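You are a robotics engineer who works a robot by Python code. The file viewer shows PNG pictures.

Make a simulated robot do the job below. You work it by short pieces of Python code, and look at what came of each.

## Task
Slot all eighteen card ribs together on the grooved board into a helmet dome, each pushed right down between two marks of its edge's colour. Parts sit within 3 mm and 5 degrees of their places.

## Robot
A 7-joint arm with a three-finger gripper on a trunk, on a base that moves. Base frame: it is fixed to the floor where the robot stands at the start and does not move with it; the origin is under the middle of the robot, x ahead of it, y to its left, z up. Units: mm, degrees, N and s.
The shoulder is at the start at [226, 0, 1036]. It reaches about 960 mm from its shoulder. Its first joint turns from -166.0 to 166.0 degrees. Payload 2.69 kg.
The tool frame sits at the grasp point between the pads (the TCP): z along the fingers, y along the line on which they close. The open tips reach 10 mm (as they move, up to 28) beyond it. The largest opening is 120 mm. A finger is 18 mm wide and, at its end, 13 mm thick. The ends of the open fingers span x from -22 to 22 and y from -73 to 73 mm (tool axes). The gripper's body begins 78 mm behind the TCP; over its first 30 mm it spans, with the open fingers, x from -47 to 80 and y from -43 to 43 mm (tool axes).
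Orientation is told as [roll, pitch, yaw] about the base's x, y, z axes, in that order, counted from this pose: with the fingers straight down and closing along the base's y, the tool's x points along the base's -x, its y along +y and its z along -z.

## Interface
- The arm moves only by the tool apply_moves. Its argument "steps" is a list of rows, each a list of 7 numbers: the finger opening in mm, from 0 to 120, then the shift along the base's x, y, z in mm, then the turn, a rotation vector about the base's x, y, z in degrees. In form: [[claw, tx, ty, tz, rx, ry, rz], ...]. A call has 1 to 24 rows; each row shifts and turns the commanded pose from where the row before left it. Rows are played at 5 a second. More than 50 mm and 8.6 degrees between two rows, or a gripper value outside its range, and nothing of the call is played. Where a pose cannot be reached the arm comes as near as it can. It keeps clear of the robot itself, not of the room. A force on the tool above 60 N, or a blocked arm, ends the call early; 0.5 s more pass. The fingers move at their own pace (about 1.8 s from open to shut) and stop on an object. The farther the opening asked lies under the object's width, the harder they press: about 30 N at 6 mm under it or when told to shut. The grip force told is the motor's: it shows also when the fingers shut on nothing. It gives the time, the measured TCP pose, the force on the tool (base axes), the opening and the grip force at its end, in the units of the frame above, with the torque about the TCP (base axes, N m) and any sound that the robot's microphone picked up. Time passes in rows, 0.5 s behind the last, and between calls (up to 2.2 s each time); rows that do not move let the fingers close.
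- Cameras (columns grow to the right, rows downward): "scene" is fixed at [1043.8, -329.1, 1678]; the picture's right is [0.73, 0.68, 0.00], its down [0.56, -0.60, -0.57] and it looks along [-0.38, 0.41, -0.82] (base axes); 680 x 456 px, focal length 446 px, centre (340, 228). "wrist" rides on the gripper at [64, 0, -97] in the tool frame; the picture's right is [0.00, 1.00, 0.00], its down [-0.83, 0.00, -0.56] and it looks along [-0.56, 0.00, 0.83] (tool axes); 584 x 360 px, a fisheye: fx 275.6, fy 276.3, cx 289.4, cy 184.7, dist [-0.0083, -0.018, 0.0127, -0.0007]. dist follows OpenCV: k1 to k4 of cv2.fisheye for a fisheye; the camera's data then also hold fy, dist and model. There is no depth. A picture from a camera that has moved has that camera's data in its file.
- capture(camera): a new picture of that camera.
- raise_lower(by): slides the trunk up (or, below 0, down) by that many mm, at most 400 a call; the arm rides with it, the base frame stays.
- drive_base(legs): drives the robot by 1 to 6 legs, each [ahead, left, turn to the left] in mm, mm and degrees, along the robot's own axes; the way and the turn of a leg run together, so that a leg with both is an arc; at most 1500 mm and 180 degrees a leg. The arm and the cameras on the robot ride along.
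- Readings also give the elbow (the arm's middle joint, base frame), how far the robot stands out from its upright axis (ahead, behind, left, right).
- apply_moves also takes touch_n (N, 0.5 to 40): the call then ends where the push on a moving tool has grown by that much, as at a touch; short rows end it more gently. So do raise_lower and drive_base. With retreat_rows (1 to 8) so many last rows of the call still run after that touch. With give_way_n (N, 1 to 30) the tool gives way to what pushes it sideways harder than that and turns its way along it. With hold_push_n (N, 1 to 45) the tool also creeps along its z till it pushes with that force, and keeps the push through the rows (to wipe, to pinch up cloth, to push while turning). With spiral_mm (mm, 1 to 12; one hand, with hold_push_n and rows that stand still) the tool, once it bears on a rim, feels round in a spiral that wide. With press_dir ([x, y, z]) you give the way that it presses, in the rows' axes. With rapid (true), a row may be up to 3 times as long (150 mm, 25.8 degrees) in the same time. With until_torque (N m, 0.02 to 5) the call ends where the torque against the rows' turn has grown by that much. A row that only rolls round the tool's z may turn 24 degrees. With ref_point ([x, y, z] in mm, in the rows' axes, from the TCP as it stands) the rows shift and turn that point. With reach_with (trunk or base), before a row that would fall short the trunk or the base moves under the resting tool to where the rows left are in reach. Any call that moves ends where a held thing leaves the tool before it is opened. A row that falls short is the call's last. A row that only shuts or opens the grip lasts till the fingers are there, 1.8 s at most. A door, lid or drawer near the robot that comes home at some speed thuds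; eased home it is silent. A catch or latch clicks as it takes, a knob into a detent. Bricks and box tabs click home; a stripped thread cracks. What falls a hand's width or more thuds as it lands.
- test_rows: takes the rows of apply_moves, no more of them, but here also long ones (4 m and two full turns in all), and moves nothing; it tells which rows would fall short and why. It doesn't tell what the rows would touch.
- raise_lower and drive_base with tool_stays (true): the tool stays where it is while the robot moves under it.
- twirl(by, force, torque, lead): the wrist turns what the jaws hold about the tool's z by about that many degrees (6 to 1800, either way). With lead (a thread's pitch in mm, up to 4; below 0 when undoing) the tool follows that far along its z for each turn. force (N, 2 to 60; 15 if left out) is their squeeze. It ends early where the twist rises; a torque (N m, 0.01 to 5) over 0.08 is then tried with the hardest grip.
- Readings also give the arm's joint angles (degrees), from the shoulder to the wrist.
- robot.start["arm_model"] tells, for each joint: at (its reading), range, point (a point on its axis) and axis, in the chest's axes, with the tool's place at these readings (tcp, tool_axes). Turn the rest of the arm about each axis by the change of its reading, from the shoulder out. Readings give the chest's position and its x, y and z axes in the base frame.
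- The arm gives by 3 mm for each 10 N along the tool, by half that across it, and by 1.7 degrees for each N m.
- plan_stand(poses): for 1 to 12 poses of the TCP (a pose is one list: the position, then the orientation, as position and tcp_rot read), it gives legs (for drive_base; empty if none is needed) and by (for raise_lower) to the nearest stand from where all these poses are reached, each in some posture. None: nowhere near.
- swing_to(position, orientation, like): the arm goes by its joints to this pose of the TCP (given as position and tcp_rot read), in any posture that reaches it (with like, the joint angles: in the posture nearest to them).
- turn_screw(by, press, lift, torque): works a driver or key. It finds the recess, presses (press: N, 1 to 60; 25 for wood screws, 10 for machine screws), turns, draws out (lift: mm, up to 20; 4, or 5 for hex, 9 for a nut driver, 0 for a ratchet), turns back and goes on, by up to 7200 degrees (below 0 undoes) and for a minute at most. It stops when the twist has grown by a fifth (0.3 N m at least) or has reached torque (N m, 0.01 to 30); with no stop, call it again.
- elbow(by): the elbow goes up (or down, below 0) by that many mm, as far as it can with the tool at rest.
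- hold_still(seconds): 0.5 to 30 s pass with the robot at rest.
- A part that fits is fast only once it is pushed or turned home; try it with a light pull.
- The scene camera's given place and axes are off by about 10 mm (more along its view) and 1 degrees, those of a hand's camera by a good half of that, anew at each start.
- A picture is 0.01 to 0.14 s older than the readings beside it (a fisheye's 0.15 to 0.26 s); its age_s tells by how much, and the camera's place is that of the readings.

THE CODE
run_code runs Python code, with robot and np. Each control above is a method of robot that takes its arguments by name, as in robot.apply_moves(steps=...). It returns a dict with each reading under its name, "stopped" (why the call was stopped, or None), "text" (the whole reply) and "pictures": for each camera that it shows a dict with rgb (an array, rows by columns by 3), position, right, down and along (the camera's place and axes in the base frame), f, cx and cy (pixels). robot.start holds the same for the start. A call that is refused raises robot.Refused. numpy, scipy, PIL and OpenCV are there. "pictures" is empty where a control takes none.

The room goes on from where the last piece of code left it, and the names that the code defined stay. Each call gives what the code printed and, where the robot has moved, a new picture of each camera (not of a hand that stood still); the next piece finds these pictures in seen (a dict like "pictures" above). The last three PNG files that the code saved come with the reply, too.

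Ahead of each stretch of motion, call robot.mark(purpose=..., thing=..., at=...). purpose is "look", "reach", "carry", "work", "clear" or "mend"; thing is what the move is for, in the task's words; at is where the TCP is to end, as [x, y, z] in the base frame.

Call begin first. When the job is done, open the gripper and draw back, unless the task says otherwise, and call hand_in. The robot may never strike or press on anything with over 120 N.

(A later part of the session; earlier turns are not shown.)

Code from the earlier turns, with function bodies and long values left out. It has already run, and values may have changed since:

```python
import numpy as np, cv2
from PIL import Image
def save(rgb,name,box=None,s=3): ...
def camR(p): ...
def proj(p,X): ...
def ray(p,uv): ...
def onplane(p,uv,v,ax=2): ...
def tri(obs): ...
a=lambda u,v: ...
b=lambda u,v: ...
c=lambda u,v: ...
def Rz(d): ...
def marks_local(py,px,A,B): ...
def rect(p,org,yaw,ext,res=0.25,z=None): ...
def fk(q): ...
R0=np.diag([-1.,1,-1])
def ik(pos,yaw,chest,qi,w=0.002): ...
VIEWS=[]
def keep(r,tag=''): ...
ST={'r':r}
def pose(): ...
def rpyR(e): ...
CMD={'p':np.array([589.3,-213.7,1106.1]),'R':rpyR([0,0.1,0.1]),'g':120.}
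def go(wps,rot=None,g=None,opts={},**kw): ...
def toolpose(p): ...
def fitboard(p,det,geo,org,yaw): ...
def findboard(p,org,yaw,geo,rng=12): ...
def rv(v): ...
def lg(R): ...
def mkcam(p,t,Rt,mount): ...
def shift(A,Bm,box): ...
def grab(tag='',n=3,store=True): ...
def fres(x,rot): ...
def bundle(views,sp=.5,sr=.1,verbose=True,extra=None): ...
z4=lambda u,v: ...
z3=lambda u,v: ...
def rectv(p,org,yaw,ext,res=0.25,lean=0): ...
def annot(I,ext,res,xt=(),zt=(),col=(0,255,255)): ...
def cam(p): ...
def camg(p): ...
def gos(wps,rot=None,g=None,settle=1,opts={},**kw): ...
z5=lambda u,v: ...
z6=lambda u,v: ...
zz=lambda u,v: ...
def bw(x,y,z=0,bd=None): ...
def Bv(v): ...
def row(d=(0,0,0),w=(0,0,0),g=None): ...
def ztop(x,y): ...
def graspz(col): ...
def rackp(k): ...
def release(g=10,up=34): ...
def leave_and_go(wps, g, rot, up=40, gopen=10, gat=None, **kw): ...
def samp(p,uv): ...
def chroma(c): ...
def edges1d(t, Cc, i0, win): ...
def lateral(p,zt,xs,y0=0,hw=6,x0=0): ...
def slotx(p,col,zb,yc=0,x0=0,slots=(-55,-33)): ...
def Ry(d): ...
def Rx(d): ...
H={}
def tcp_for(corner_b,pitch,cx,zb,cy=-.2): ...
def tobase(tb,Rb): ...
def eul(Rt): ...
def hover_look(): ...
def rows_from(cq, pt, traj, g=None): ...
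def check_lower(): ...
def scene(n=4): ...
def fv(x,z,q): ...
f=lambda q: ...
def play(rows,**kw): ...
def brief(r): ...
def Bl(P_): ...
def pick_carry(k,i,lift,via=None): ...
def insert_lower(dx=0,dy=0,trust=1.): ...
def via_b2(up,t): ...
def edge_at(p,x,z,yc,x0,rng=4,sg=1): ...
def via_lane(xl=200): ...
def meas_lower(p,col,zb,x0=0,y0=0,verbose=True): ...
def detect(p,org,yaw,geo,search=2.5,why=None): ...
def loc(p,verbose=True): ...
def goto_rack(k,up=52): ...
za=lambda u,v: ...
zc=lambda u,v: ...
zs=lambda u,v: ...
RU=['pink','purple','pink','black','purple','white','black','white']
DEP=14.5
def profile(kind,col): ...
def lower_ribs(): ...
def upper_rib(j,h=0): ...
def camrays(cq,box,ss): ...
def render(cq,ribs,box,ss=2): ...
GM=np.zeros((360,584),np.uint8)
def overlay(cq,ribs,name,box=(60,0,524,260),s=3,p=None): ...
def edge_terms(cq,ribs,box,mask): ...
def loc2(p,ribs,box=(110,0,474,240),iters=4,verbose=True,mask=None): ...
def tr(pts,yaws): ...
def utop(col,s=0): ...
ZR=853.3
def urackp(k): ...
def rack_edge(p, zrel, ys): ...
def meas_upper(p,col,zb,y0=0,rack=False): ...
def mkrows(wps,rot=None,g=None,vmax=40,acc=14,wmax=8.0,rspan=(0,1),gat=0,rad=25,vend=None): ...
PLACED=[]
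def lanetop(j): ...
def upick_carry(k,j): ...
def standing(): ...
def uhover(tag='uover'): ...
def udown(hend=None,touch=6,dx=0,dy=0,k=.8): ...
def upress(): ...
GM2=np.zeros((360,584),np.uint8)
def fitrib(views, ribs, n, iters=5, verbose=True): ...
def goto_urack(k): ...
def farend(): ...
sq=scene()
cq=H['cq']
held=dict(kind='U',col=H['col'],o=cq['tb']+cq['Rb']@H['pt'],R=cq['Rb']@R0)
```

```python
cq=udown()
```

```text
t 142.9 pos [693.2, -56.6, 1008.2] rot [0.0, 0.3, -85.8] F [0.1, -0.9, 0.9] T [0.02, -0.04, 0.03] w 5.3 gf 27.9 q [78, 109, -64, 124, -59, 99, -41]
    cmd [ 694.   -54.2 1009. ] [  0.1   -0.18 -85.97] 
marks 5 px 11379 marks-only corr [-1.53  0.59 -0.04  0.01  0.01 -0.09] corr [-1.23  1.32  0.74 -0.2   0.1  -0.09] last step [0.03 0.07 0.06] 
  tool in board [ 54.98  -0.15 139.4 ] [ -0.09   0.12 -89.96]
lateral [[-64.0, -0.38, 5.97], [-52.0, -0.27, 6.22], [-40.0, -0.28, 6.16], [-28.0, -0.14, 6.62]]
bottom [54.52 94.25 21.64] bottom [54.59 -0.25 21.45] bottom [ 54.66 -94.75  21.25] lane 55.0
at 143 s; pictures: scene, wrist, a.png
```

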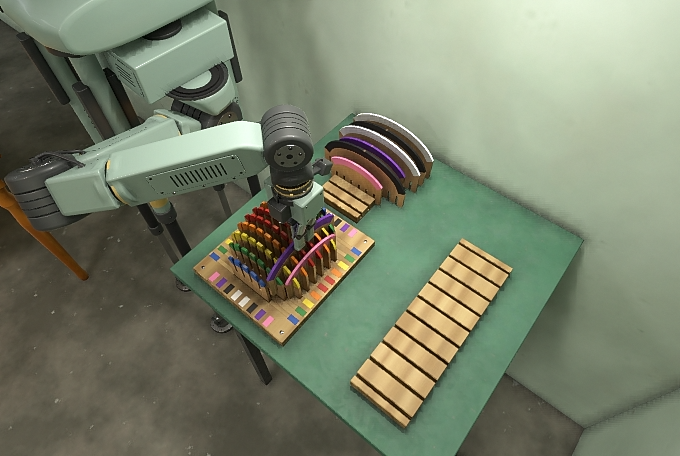

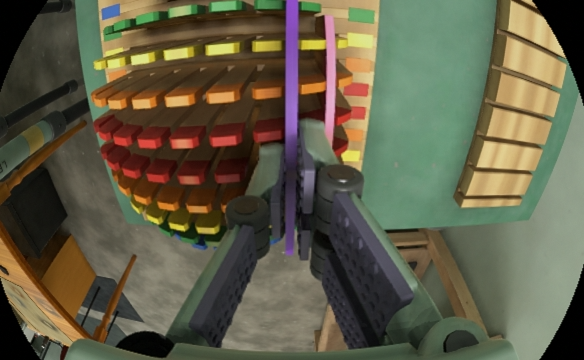

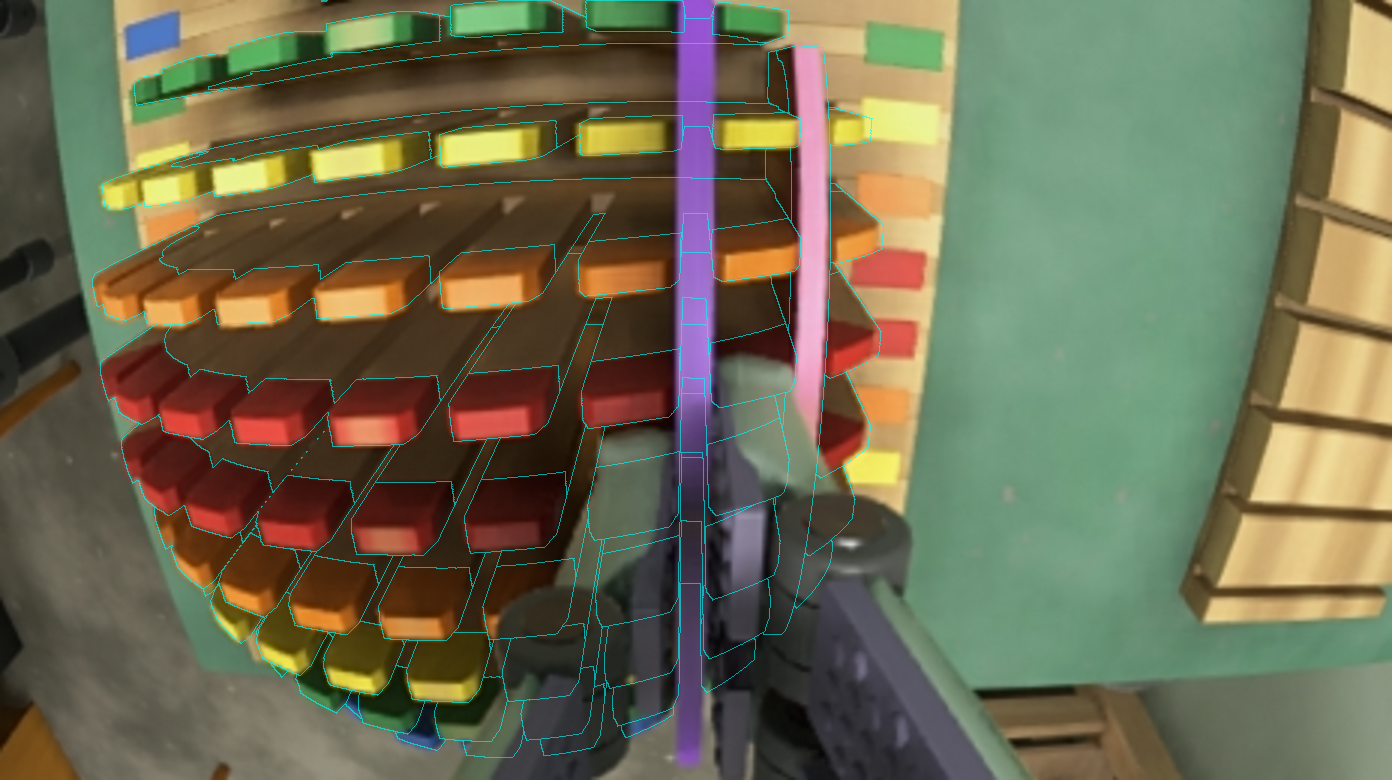

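```python
def urelease():
    col=H['col']; j=H['j']
    robot.mark(purpose="clear",thing=col+" rib",at=list(CMD['p']))
    r=play([row(g=9.5),row(g=9.5),row(g=9.5)])
    p=grab('urel'); cq=loc2(p,standing(),mask=np.maximum(GM,GM2)); H['cq']=cq; H['crel']=cq
    ribs=standing()+[upper_rib(j)]; x=fitrib([(cq,(240,0,340,260),GM2)],ribs,len(ribs)-1)
    overlay(cq,ribs,'a.png'); return x
x=urelease()
```

```text
t 143.6 pos [693.0, -56.2, 1008.3] rot [-0.1, 0.3, -85.8] F [0.21, 0.03, 0.15] T [-0.02, 0.01, 0.01] w 9.8 gf 0.2 q [78, 109, -64, 124, -59, 99, -41]
    cmd [ 694.   -54.2 1009. ] [  0.1   -0.18 -85.97] 
marks 6 px 11245 marks-only corr [-1.44  0.82 -0.96  0.   -0.02 -0.08] corr [-1.    1.14 -0.01 -0.08  0.12 -0.07] last step [0.04 0.02 0.06] 
  tool in board [ 55.01   0.07 138.75] [ -0.17   0.24 -89.93]
U purple [55.  0.] along,across,up,pitch [ 0.06 -0.22 -0.08 -0.43] sd [0.52 0.04 0.73 0.32]
at 144 s; pictures: scene, wrist, a.png
```

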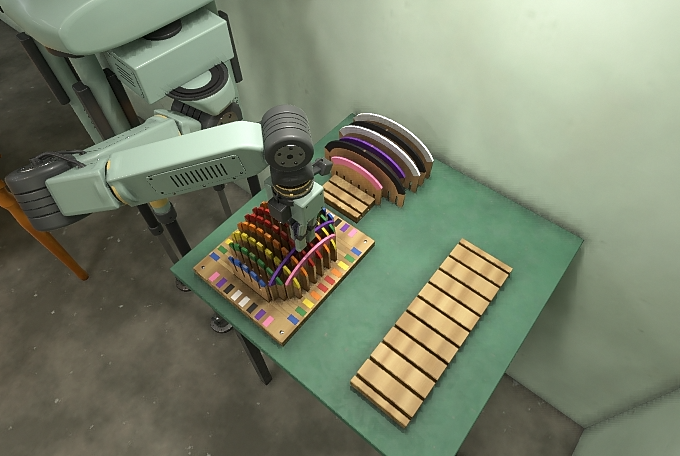

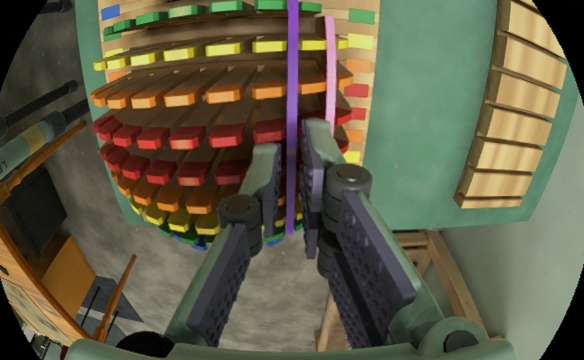

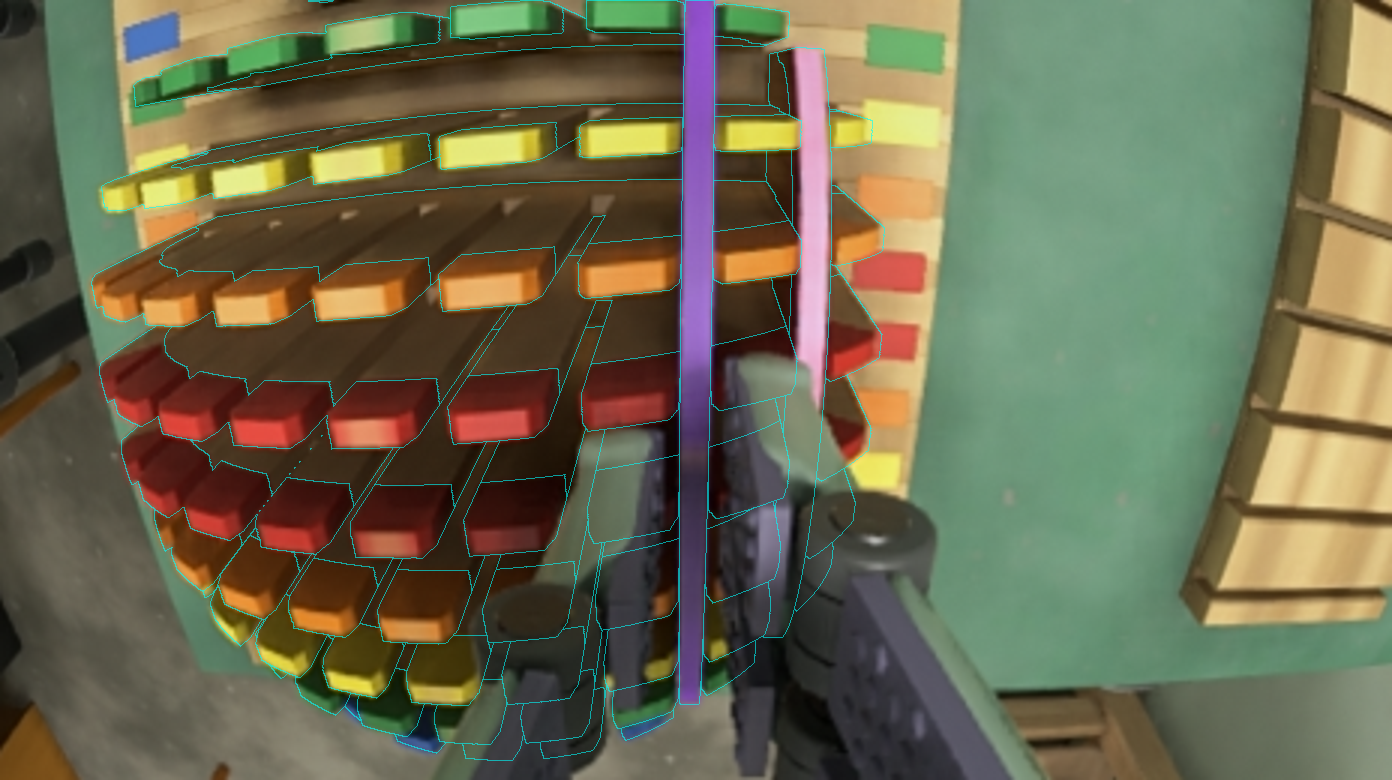

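```python
e=upress()
if abs(e)<3.5:
    PLACED.append(H['j']); goto_urack(2); print(ST['r']['elbow'])
    if abs(H['pre'][1])<2.5: cq=upick_carry(2,0); farend(); print(ST['r']['elbow'])
```

```text
t 145.5 pos [709.2, -54.0, 1002.7] rot [-0.1, 0.3, -85.8] F [-0.7, 0.9, 0.2] T [0.0, 0.02, -0.03] w 9.8 gf 0.1 q [76, 109, -66, 122, -61, 99, -41]
    cmd [ 710.   -53.  1002.8] [  0.1   -0.18 -85.97] stopped in row 5: the force on the tool changed by as much as was asked; the commanded pose now lies on the row's line, as far along as the tool got
marks 6 px 10289 marks-only corr [ 0.08  1.18 -1.66  0.02 -0.02 -0.07] corr [ 0.43  1.39 -0.62 -0.05  0.1  -0.04] last step [0.01 0.02 0.08] 
  tool in board [ 71.85   0.65 132.38] [ -0.21   0.23 -89.89]
tool height 132.38 expected when home 132.51
t 149.0 pos [620.3, 180.1, 957.7] rot [0.1, 0.1, 4.2] F [0.9, -0.3, -0.3] T [0.0, 0.01, -0.04] w 14.6 gf 0.0 q [36, 104, -67, 132, -64, 96, -83]
    cmd [621.6 181.7 959.3] [ 0.   -0.3   4.15] 
lateral [[-64.0, 1.25, 5.98], [-52.0, 0.98, 5.6], [-40.0, 0.95, 5.7], [-28.0, 0.92, 5.08]]
rack edge [[-16.0, 58.35, 12.19], [-12.0, 58.6, 11.36], [-8.0, 58.6, 9.7], [8.0, 58.85, 8.0], [12.0, 59.1, 8.13]]
(np.float64(-1.2000000000002586), np.float64(0.9635500003301412))
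[656.0, -173.7, 1138.1]
t 150.1 pos [621.9, 181.4, 958.4] rot [0.1, 0.0, 4.1] F [0.1, 0.54, -0.06] T [0.08, 0.01, -0.02] w 5.1 gf 28.6 q [36, 104, -67, 132, -64, 96, -83]
    cmd [621.5 182.9 959.3] [ 0.   -0.3   4.15] 
lateral [[-64.0, -0.24, 5.97], [-52.0, -0.26, 5.62], [-40.0, -0.18, 5.79], [-28.0, -0.03, 5.46]]
rack edge [[-16.0, 58.6, 13.82], [-12.0, 58.6, 11.32], [-8.0, 58.65, 10.53], [8.0, 59.0, 7.37], [12.0, 58.8, 8.19]]
in hand -1.1500000000002615 -0.20794340169225234 tool attitude at grasp [ 0.12 -0.05 -0.02]
20
t 154.2 pos [559.9, -66.1, 1071.9] rot [0.1, 0.4, -86.0] F [0.36, 0.08, -0.7] T [-0.03, 0.0, 0.0] w 5.1 gf 29.0 q [94, 108, -41, 134, -41, 107, -38]
    cmd [ 561.4  -63.8 1073.2] [  0.     0.   -85.94] 
marks 6 px 10607 marks-only corr [ 0.21  0.75 -0.14  0.03 -0.01  0.02] corr [ 0.2   1.12  0.23 -0.03 -0.02  0.04] last step [0.   0.   0.01] 
  tool in board [-78.01  -1.17 203.05] [  0.14   0.36 -89.99]
lateral [[-64.0, -0.45, 5.66], [-52.0, -0.4, 5.78], [-40.0, -0.34, 5.72], [-28.0, -0.23, 5.8]]
bottom [-77.96  70.65  98.75] bottom [-77.95  -1.65  98.29] bottom [-77.94 -73.95  97.83] lane -77.0
[354.9, -335.2, 1175.4]
at 154 s; pictures: scene, wrist, b.png, a.png, c.png
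```

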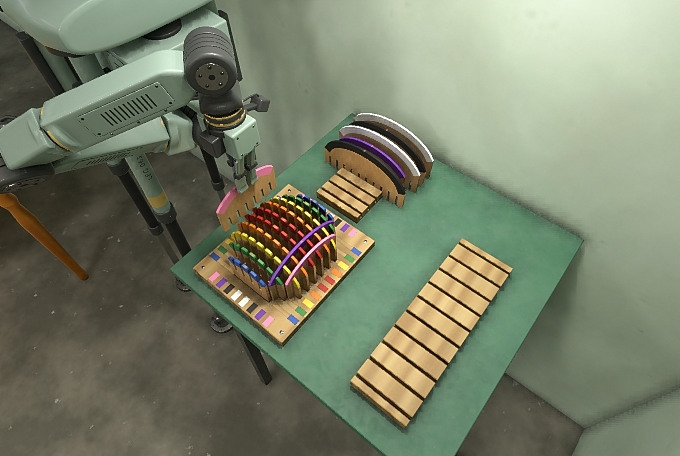

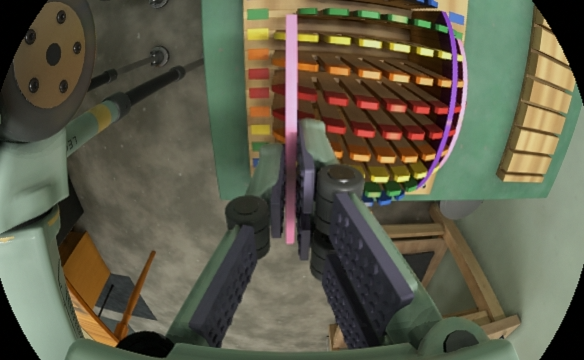

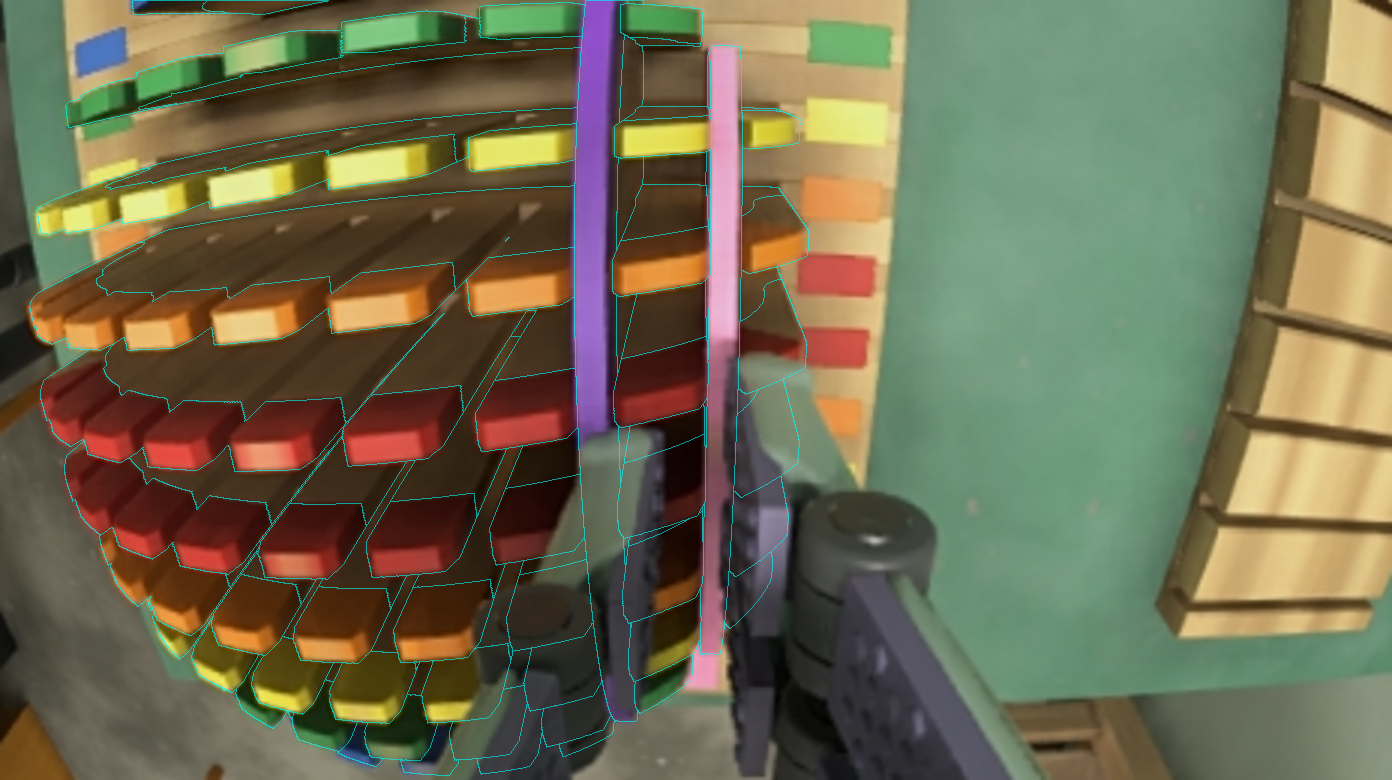

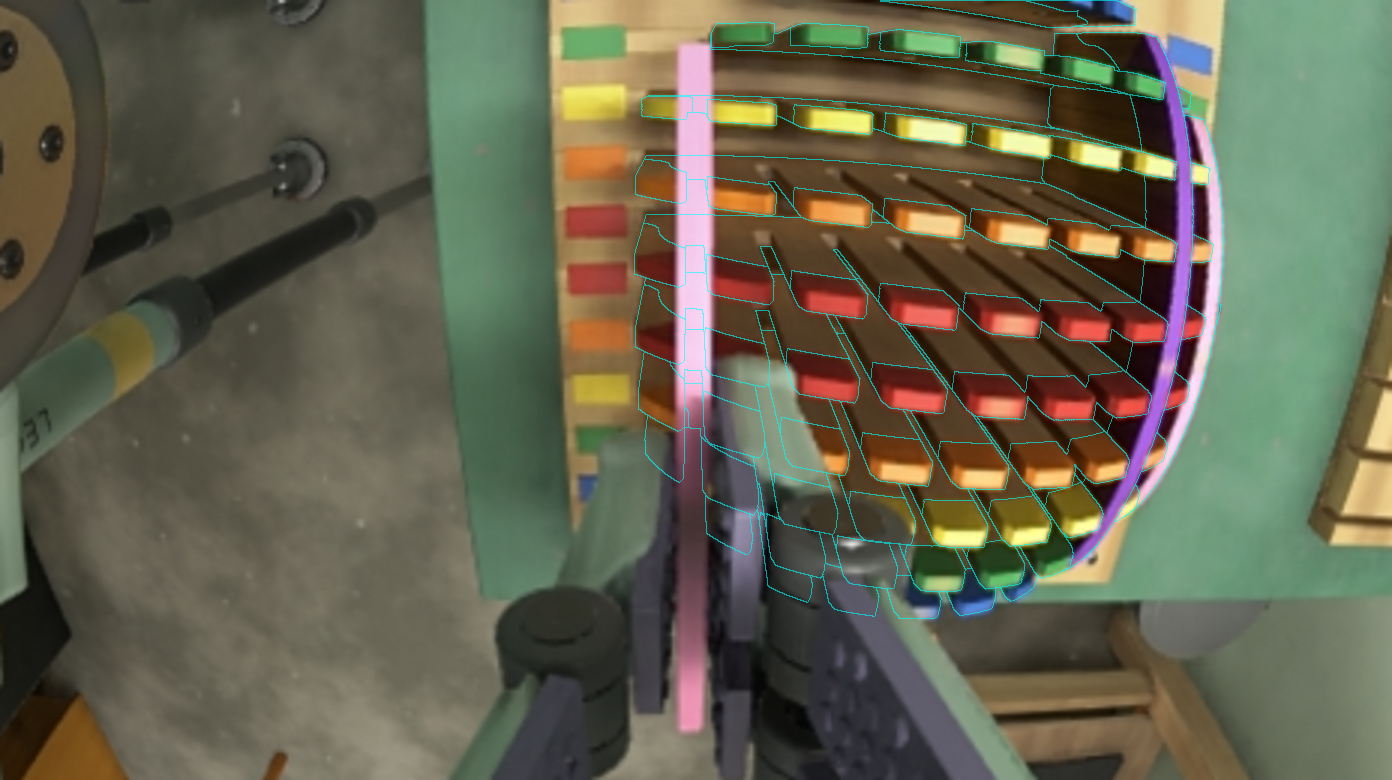

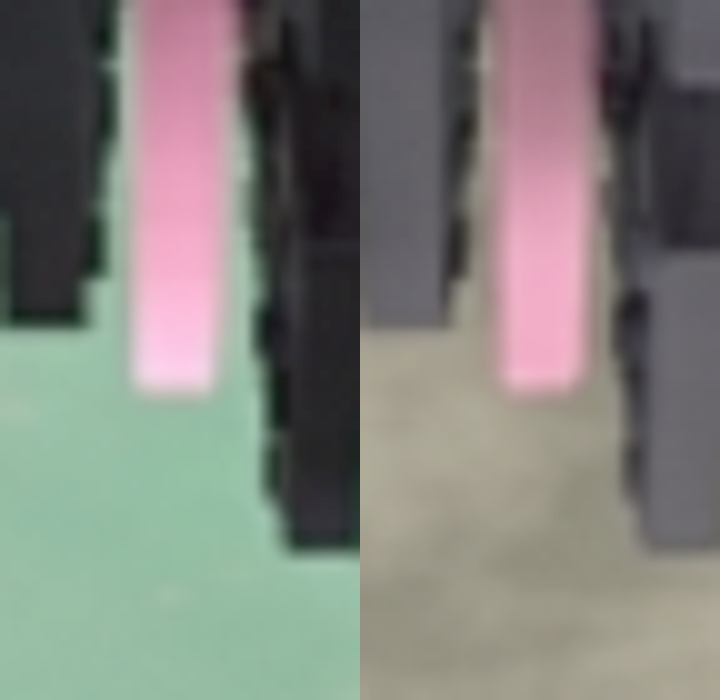

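```python
t_=robot.test_rows(steps=[[0,1,1,-72,0,0,0],[10,-17,-1,-14,0,0,0],[10,0,0,40,0,0,0]])['text']; print(t_)
if 'every row is in reach' in t_: cq=udown(hend=26.5,k=.9)
```

```text
every row is in reach
t 157.6 pos [560.4, -63.4, 1000.6] rot [-0.2, 0.2, -85.9] F [0.7, -0.4, 0.3] T [0.01, -0.05, -0.01] w 5.1 gf 28.3 q [95, 104, -49, 143, -48, 100, -36]
    cmd [ 562.4  -61.5 1001.4] [ -0.13  -0.37 -85.94] 
marks 6 px 9772 marks-only corr [ 0.25 -0.03  1.07 -0.01 -0.   -0.15] corr [ 0.18  0.04  1.97  0.03 -0.08 -0.11] last step [0.04 0.01 0.09] 
  tool in board [-77.01   1.28 133.35] [ -0.12   0.18 -90.06]
lateral [[-64.0, -0.46, 5.61], [-52.0, -0.42, 5.93], [-40.0, -0.36, 6.08], [-28.0, -0.25, 5.99]]
bottom [-77.37  72.77  28.82] bottom [-77.44   0.47  28.59] bottom [-77.52 -71.83  28.36] lane -77.0
at 158 s; pictures: scene, wrist, a.png
```

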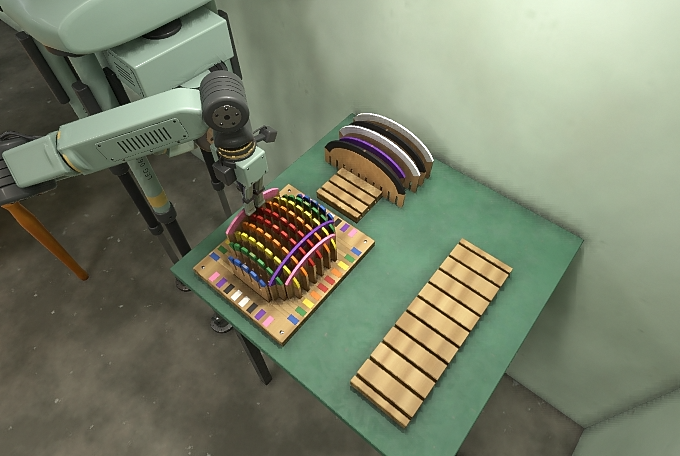

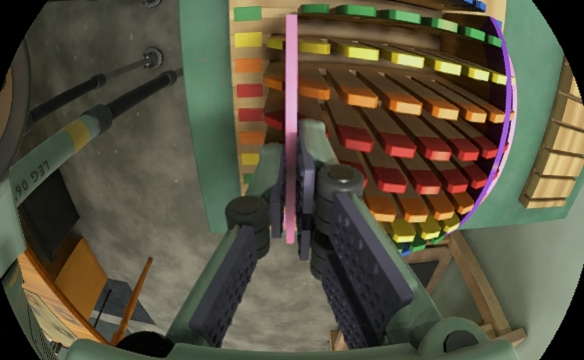

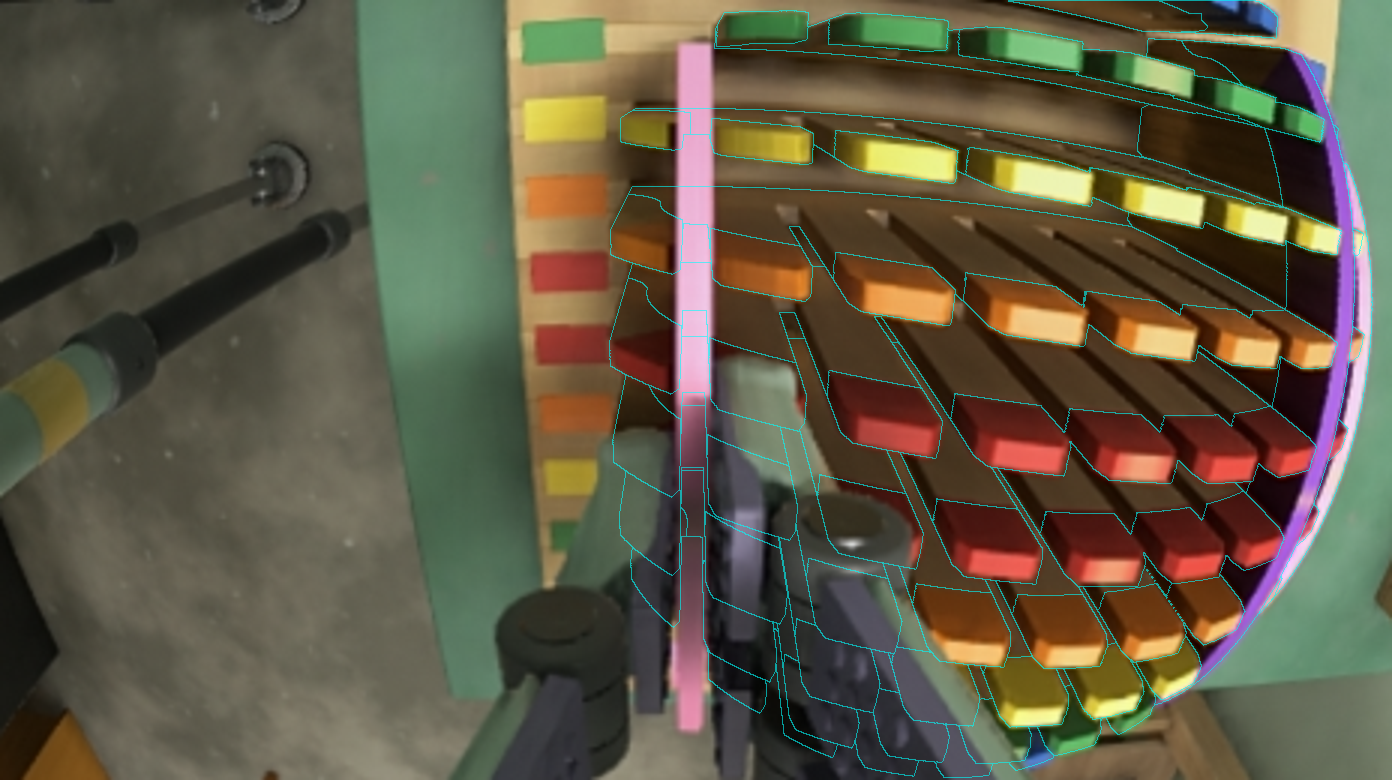

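```python
def urelease(dz=0,dy=0):
    col=H['col']; j=H['j']
    robot.mark(purpose="clear",thing=col+" rib",at=list(CMD['p']+[0,0,dz]))
    r=play(([row(Bv([0,dy,dz])),row()] if dz else [])+[row(g=9.5),row(g=9.5),row(g=9.5)])
    p=grab('urel'); cq=loc2(p,standing(),mask=np.maximum(GM,GM2)); H['cq']=cq; H['crel']=cq
    ribs=standing()+[upper_rib(j)]; x=fitrib([(cq,(240,0,340,260),GM2)],ribs,len(ribs)-1)
    overlay(cq,ribs,'a.png'); return x
x=urelease(-2.3,-.3)
```

```text
t 158.6 pos [560.7, -62.6, 999.5] rot [-0.2, 0.2, -85.9] F [-0.09, -0.03, -0.26] T [0.02, 0.01, -0.02] w 9.9 gf 0.0 q [95, 104, -50, 144, -48, 100, -37]
    cmd [562.4 -61.8 999.1] [ -0.13  -0.37 -85.94] 
marks 6 px 9238 marks-only corr [-0.97 -1.   -1.15 -0.03  0.01 -0.54] corr [-0.62 -0.52 -0.58 -0.05  0.01 -0.08] last step [0.04 0.04 0.11] 
  tool in board [-77.81   1.07 129.5 ] [ -0.2    0.1  -90.04]
U pink [-77.   0.] along,across,up,pitch [ 0.28  0.29 -0.64 -0.45] sd [0.5  0.04 0.91 0.42]
at 159 s; pictures: scene, wrist, a.png
```

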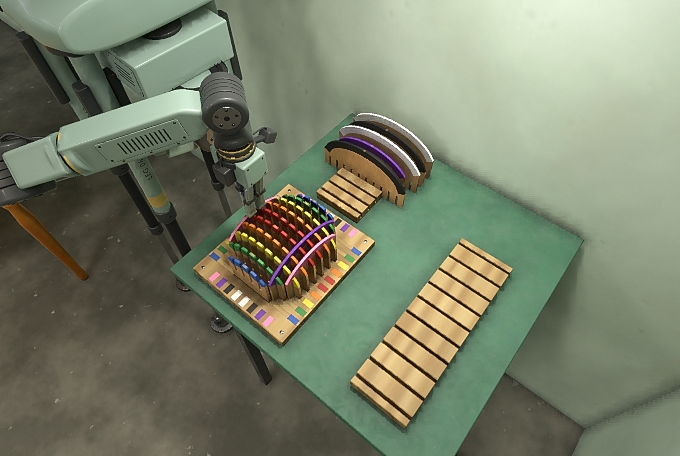

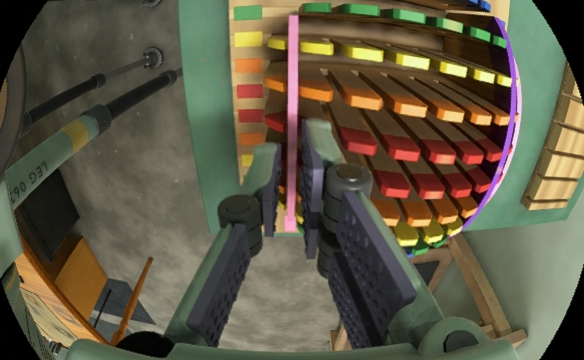

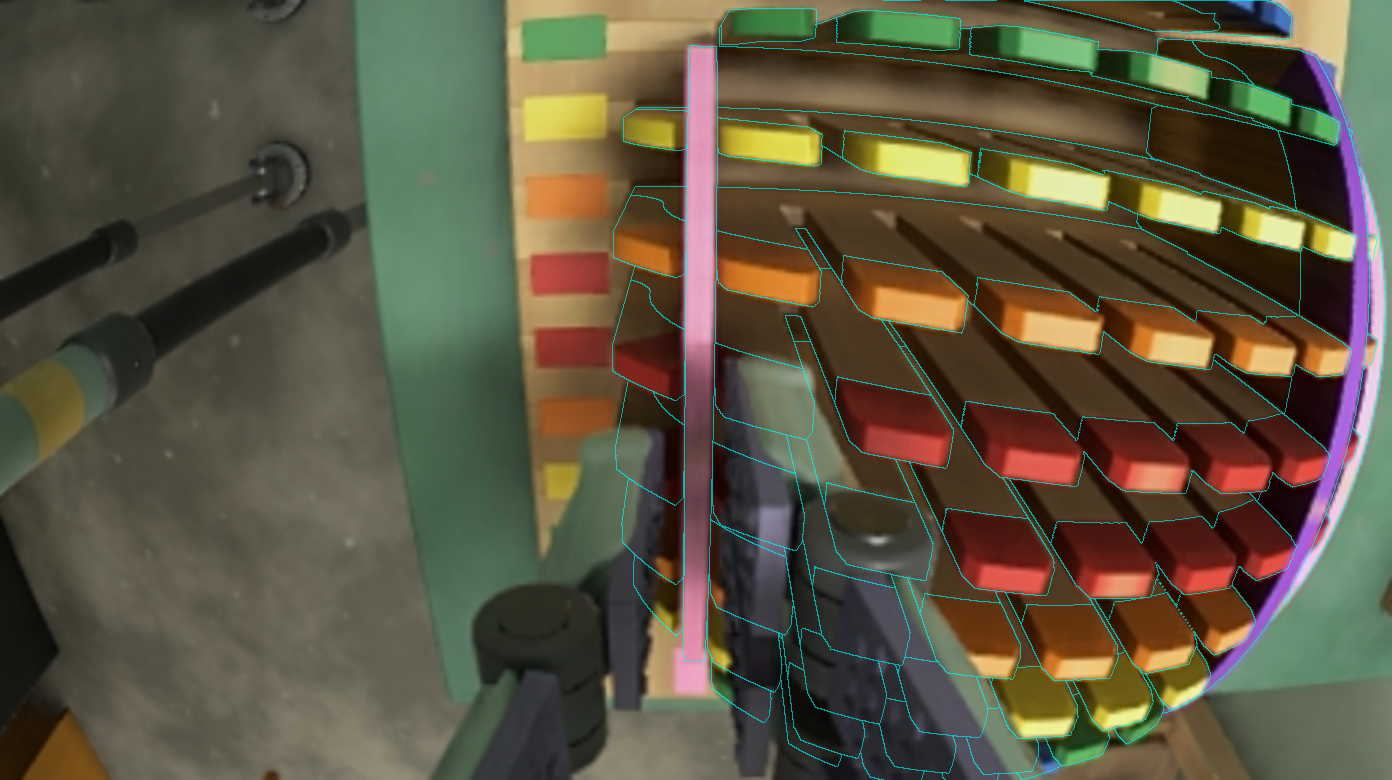

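```python
e=upress()
if abs(e)<3.5:
    PLACED.append(H['j']); goto_urack(3); print(ST['r']['elbow'])
    if abs(H['pre'][1])<2.5: cq=upick_carry(3,5); farend(); print(ST['r']['elbow'])
```

```text
t 160.4 pos [545.6, -64.7, 988.1] rot [-0.2, 0.2, -85.9] F [-1.2, 0.6, 1.0] T [0.01, -0.03, 0.03] w 9.9 gf 0.1 q [97, 102, -49, 147, -48, 100, -36]
    cmd [546.7 -63.  988.1] [ -0.13  -0.37 -85.94] out of reach, approached as far as the arm can: row 5 (row 5: joint 4 at its end (1 is at the shoulder); short by 4.0 mm and 0.0 degrees) | stopped in row 5: the force on the tool changed by as much as was asked; the commanded pose now lies on the row's line, 
marks 5 px 8037 marks-only corr [-0.45  0.82 -0.3   0.01  0.01  0.01] corr [-0.78  0.91  0.14 -0.01 -0.12 -0.02] last step [-0.    0.    0.01] 
  tool in board [-92.94   1.89 118.99] [ -0.07   0.12 -90.06]
tool height 118.99 expected when home 118.51
t 164.8 pos [619.5, 208.1, 975.6] rot [-0.1, 0.2, 4.1] F [0.1, -0.1, 0.2] T [0.03, -0.01, 0.01] w 14.9 gf 0.2 q [31, 108, -68, 128, -62, 96, -82]
    cmd [619.6 209.7 978.3] [ 0.   -0.3   4.15] 
lateral [[-64.0, 1.54, 4.89], [-52.0, 1.35, 5.02], [-40.0, 1.32, 5.12], [-28.0, 1.34, 4.09]]
rack edge [[-16.0, 59.3, 19.41], [-12.0, 59.3, 18.33], [-8.0, 59.4, 16.68], [8.0, 60.15, 6.64], [12.0, 59.9, 7.89]]
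(np.float64(-0.45000000000030127), np.float64(1.3471966102509318))
[660.7, -147.5, 1160.8]
t 165.9 pos [620.4, 208.7, 975.5] rot [0.0, 0.2, 4.1] F [0.32, 0.25, -0.15] T [-0.02, -0.01, -0.02] w 5.0 gf 28.8 q [31, 108, -68, 128, -62, 96, -82]
    cmd [619.5 211.2 978.3] [ 0.   -0.3   4.15] 
lateral [[-64.0, 0.01, 5.05], [-52.0, 0.01, 4.89], [-40.0, 0.04, 4.94], [-28.0, 0.2, 4.35]]
rack edge [[-16.0, 59.4, 19.41], [-12.0, 59.4, 17.21], [-8.0, 59.45, 16.45], [8.0, 59.65, 8.22], [12.0, 59.65, 9.06]]
in hand -0.35000000000030695 0.023327231550698047 tool attitude at grasp [ 0.05  0.17 -0.03]
19
t 169.8 pos [671.0, -59.2, 1109.3] rot [-0.4, 0.3, -86.2] F [-0.62, -0.4, -0.47] T [-0.01, 0.0, 0.01] w 5.0 gf 28.9 q [78, 114, -53, 115, -49, 109, -42]
    cmd [ 671.2  -56.8 1111.2] [  0.     0.   -85.94] 
marks 10 px 8833 marks-only corr [ 0.46  1.68 -0.78  0.03 -0.05  0.17] corr [ 0.31  1.01 -0.56  0.15 -0.06  0.15] last step [-0.   -0.01  0.  ] 
  tool in board [ 33.27  -1.73 239.45] [ -0.36   0.46 -90.13]
lateral [[-64.0, -0.4, 4.83], [-52.0, -0.39, 5.02], [-40.0, -0.29, 5.23], [-28.0, -0.36, 5.05]]
bottom [ 32.55 115.39 118.13] bottom [ 32.3   -1.11 117.2 ] bottom [  32.04 -117.6   116.28] lane 33.0
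[447.2, -307.3, 1206.2]
at 170 s; pictures: scene, wrist, b.png, a.png, c.png
```

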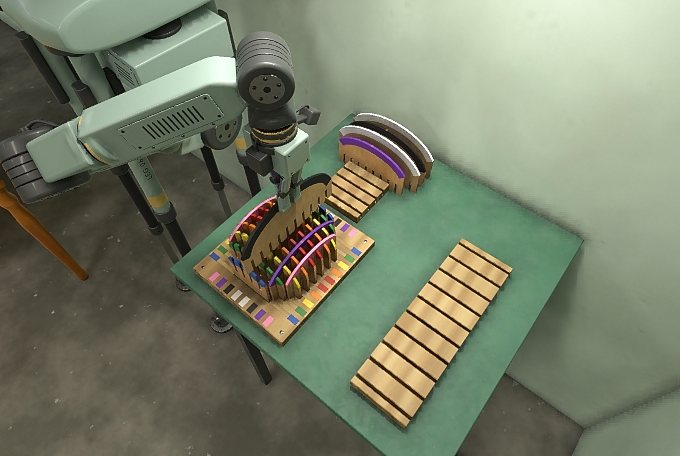

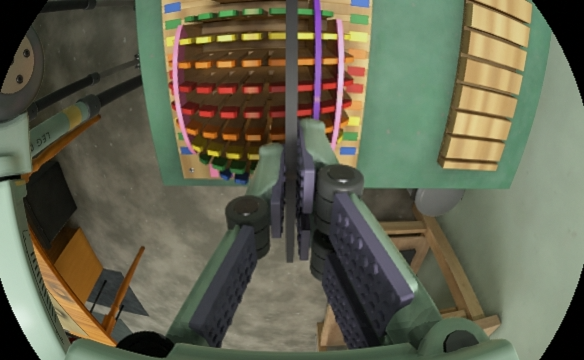

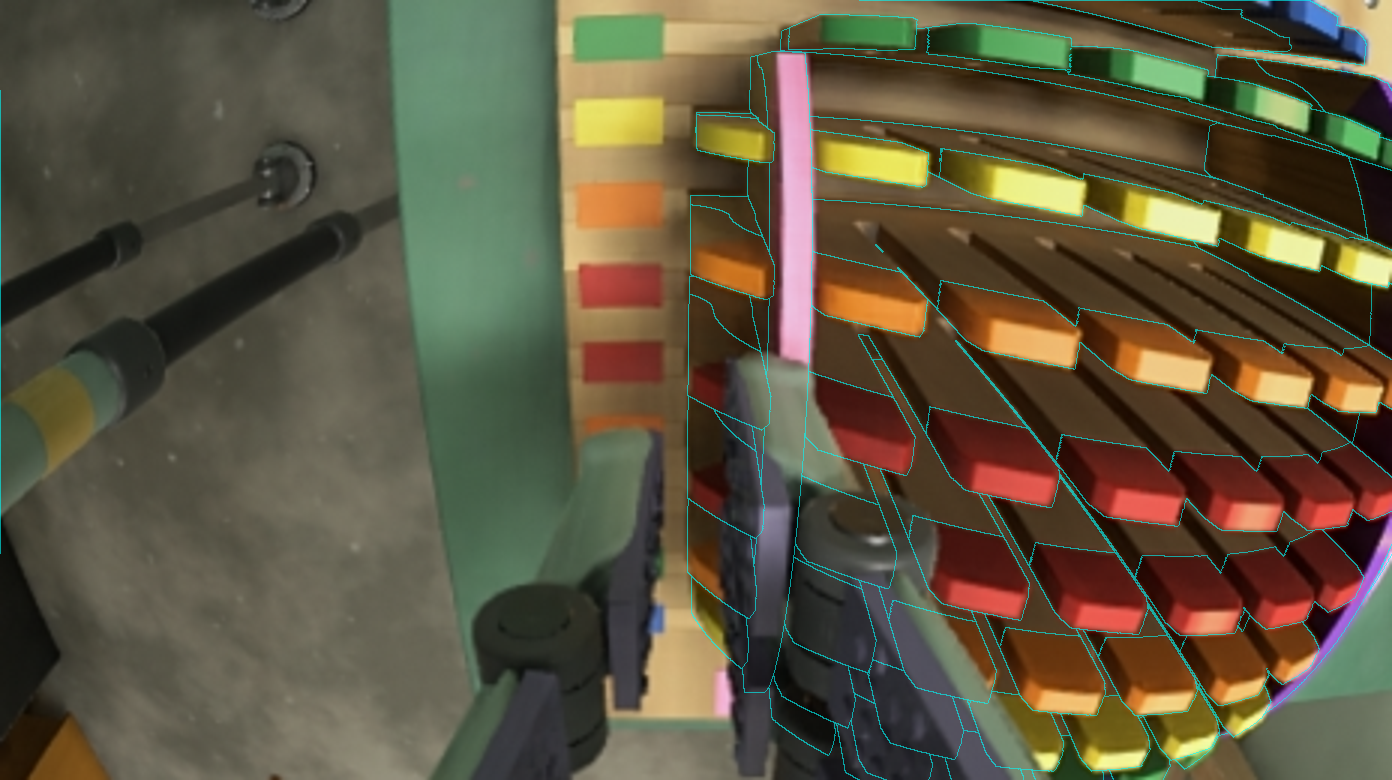

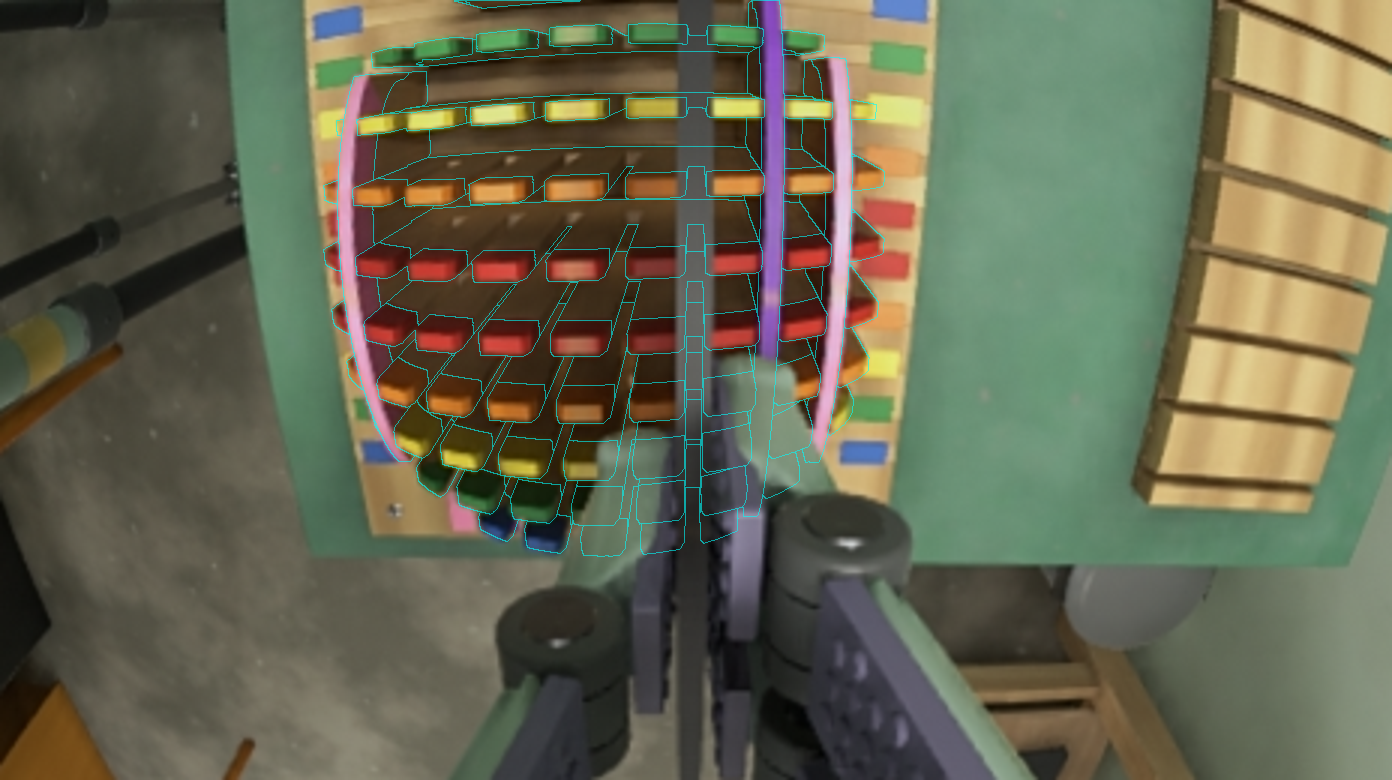

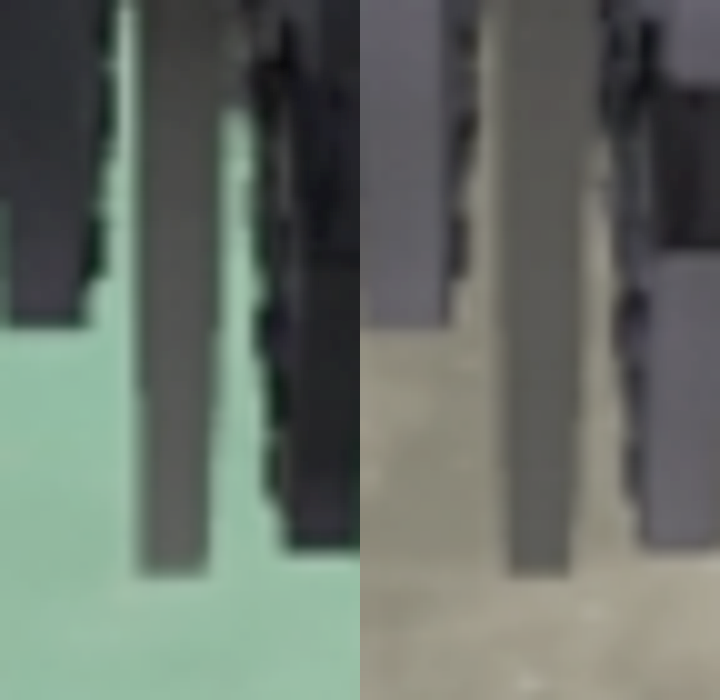

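```python
def hend():
    xl=abs((H['j']-3.5)*22); return ztop(max(xl-17.4,0),11)-DEP+28.5+1.0-H['zb']
print(hend()); cq=udown(hend=hend(),k=.75)
h=(cq['tb']+cq['Rb']@H['pt'])[2]
if not ST['r']['stopped'] and h<26: x=urelease()
```

```text
22.203531370527458
t 174.0 pos [671.8, -57.9, 1013.6] rot [0.4, 0.3, -86.1] F [0.0, 0.0, 0.1] T [0.02, 0.01, -0.01] w 5.0 gf 28.4 q [80, 107, -61, 127, -58, 101, -39]
    cmd [ 671.1  -55.5 1016.2] [  0.27  -0.22 -85.84] 
marks 3 px 13795 marks-only corr [ 0.47  0.28  1.78  0.   -0.03  0.04] corr [-0.49  1.2   1.9  -0.11 -0.07 -0.07] last step [-0.23  0.22  0.02] 
  tool in board [ 33.76   0.2  146.09] [  0.45   0.17 -90.21]
lateral [[-64.0, -0.43, 5.12], [-52.0, -0.36, 5.37], [-40.0, -0.32, 5.36], [-28.0, -0.19, 5.63]]
bottom [ 34.95 116.71  24.19] bottom [34.51  0.21 23.84] bottom [  34.07 -116.29   23.5 ] lane 33.0
t 174.8 pos [671.8, -58.0, 1013.8] rot [0.4, 0.3, -86.2] F [-0.01, -0.07, -0.38] T [0.02, -0.03, 0.0] w 10.0 gf 0.1 q [80, 107, -61, 127, -58, 101, -39]
    cmd [ 671.1  -55.5 1016.2] [  0.27  -0.22 -85.84] 
marks 3 px 13237 marks-only corr [ 0.44  0.74 -0.74  0.01 -0.    0.03] corr [-0.3   0.8   0.09  0.01 -0.03  0.05] last step [-0.21 -0.01  0.04] 
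  tool in board [ 33.88  -0.31 144.48] [  0.43   0.29 -90.14]
U black [33.  0.] along,across,up,pitch [-0.04 -0.91  0.73  0.07] sd [0.53 0.05 0.65 0.29]
at 175 s; pictures: scene, wrist, a.png
```

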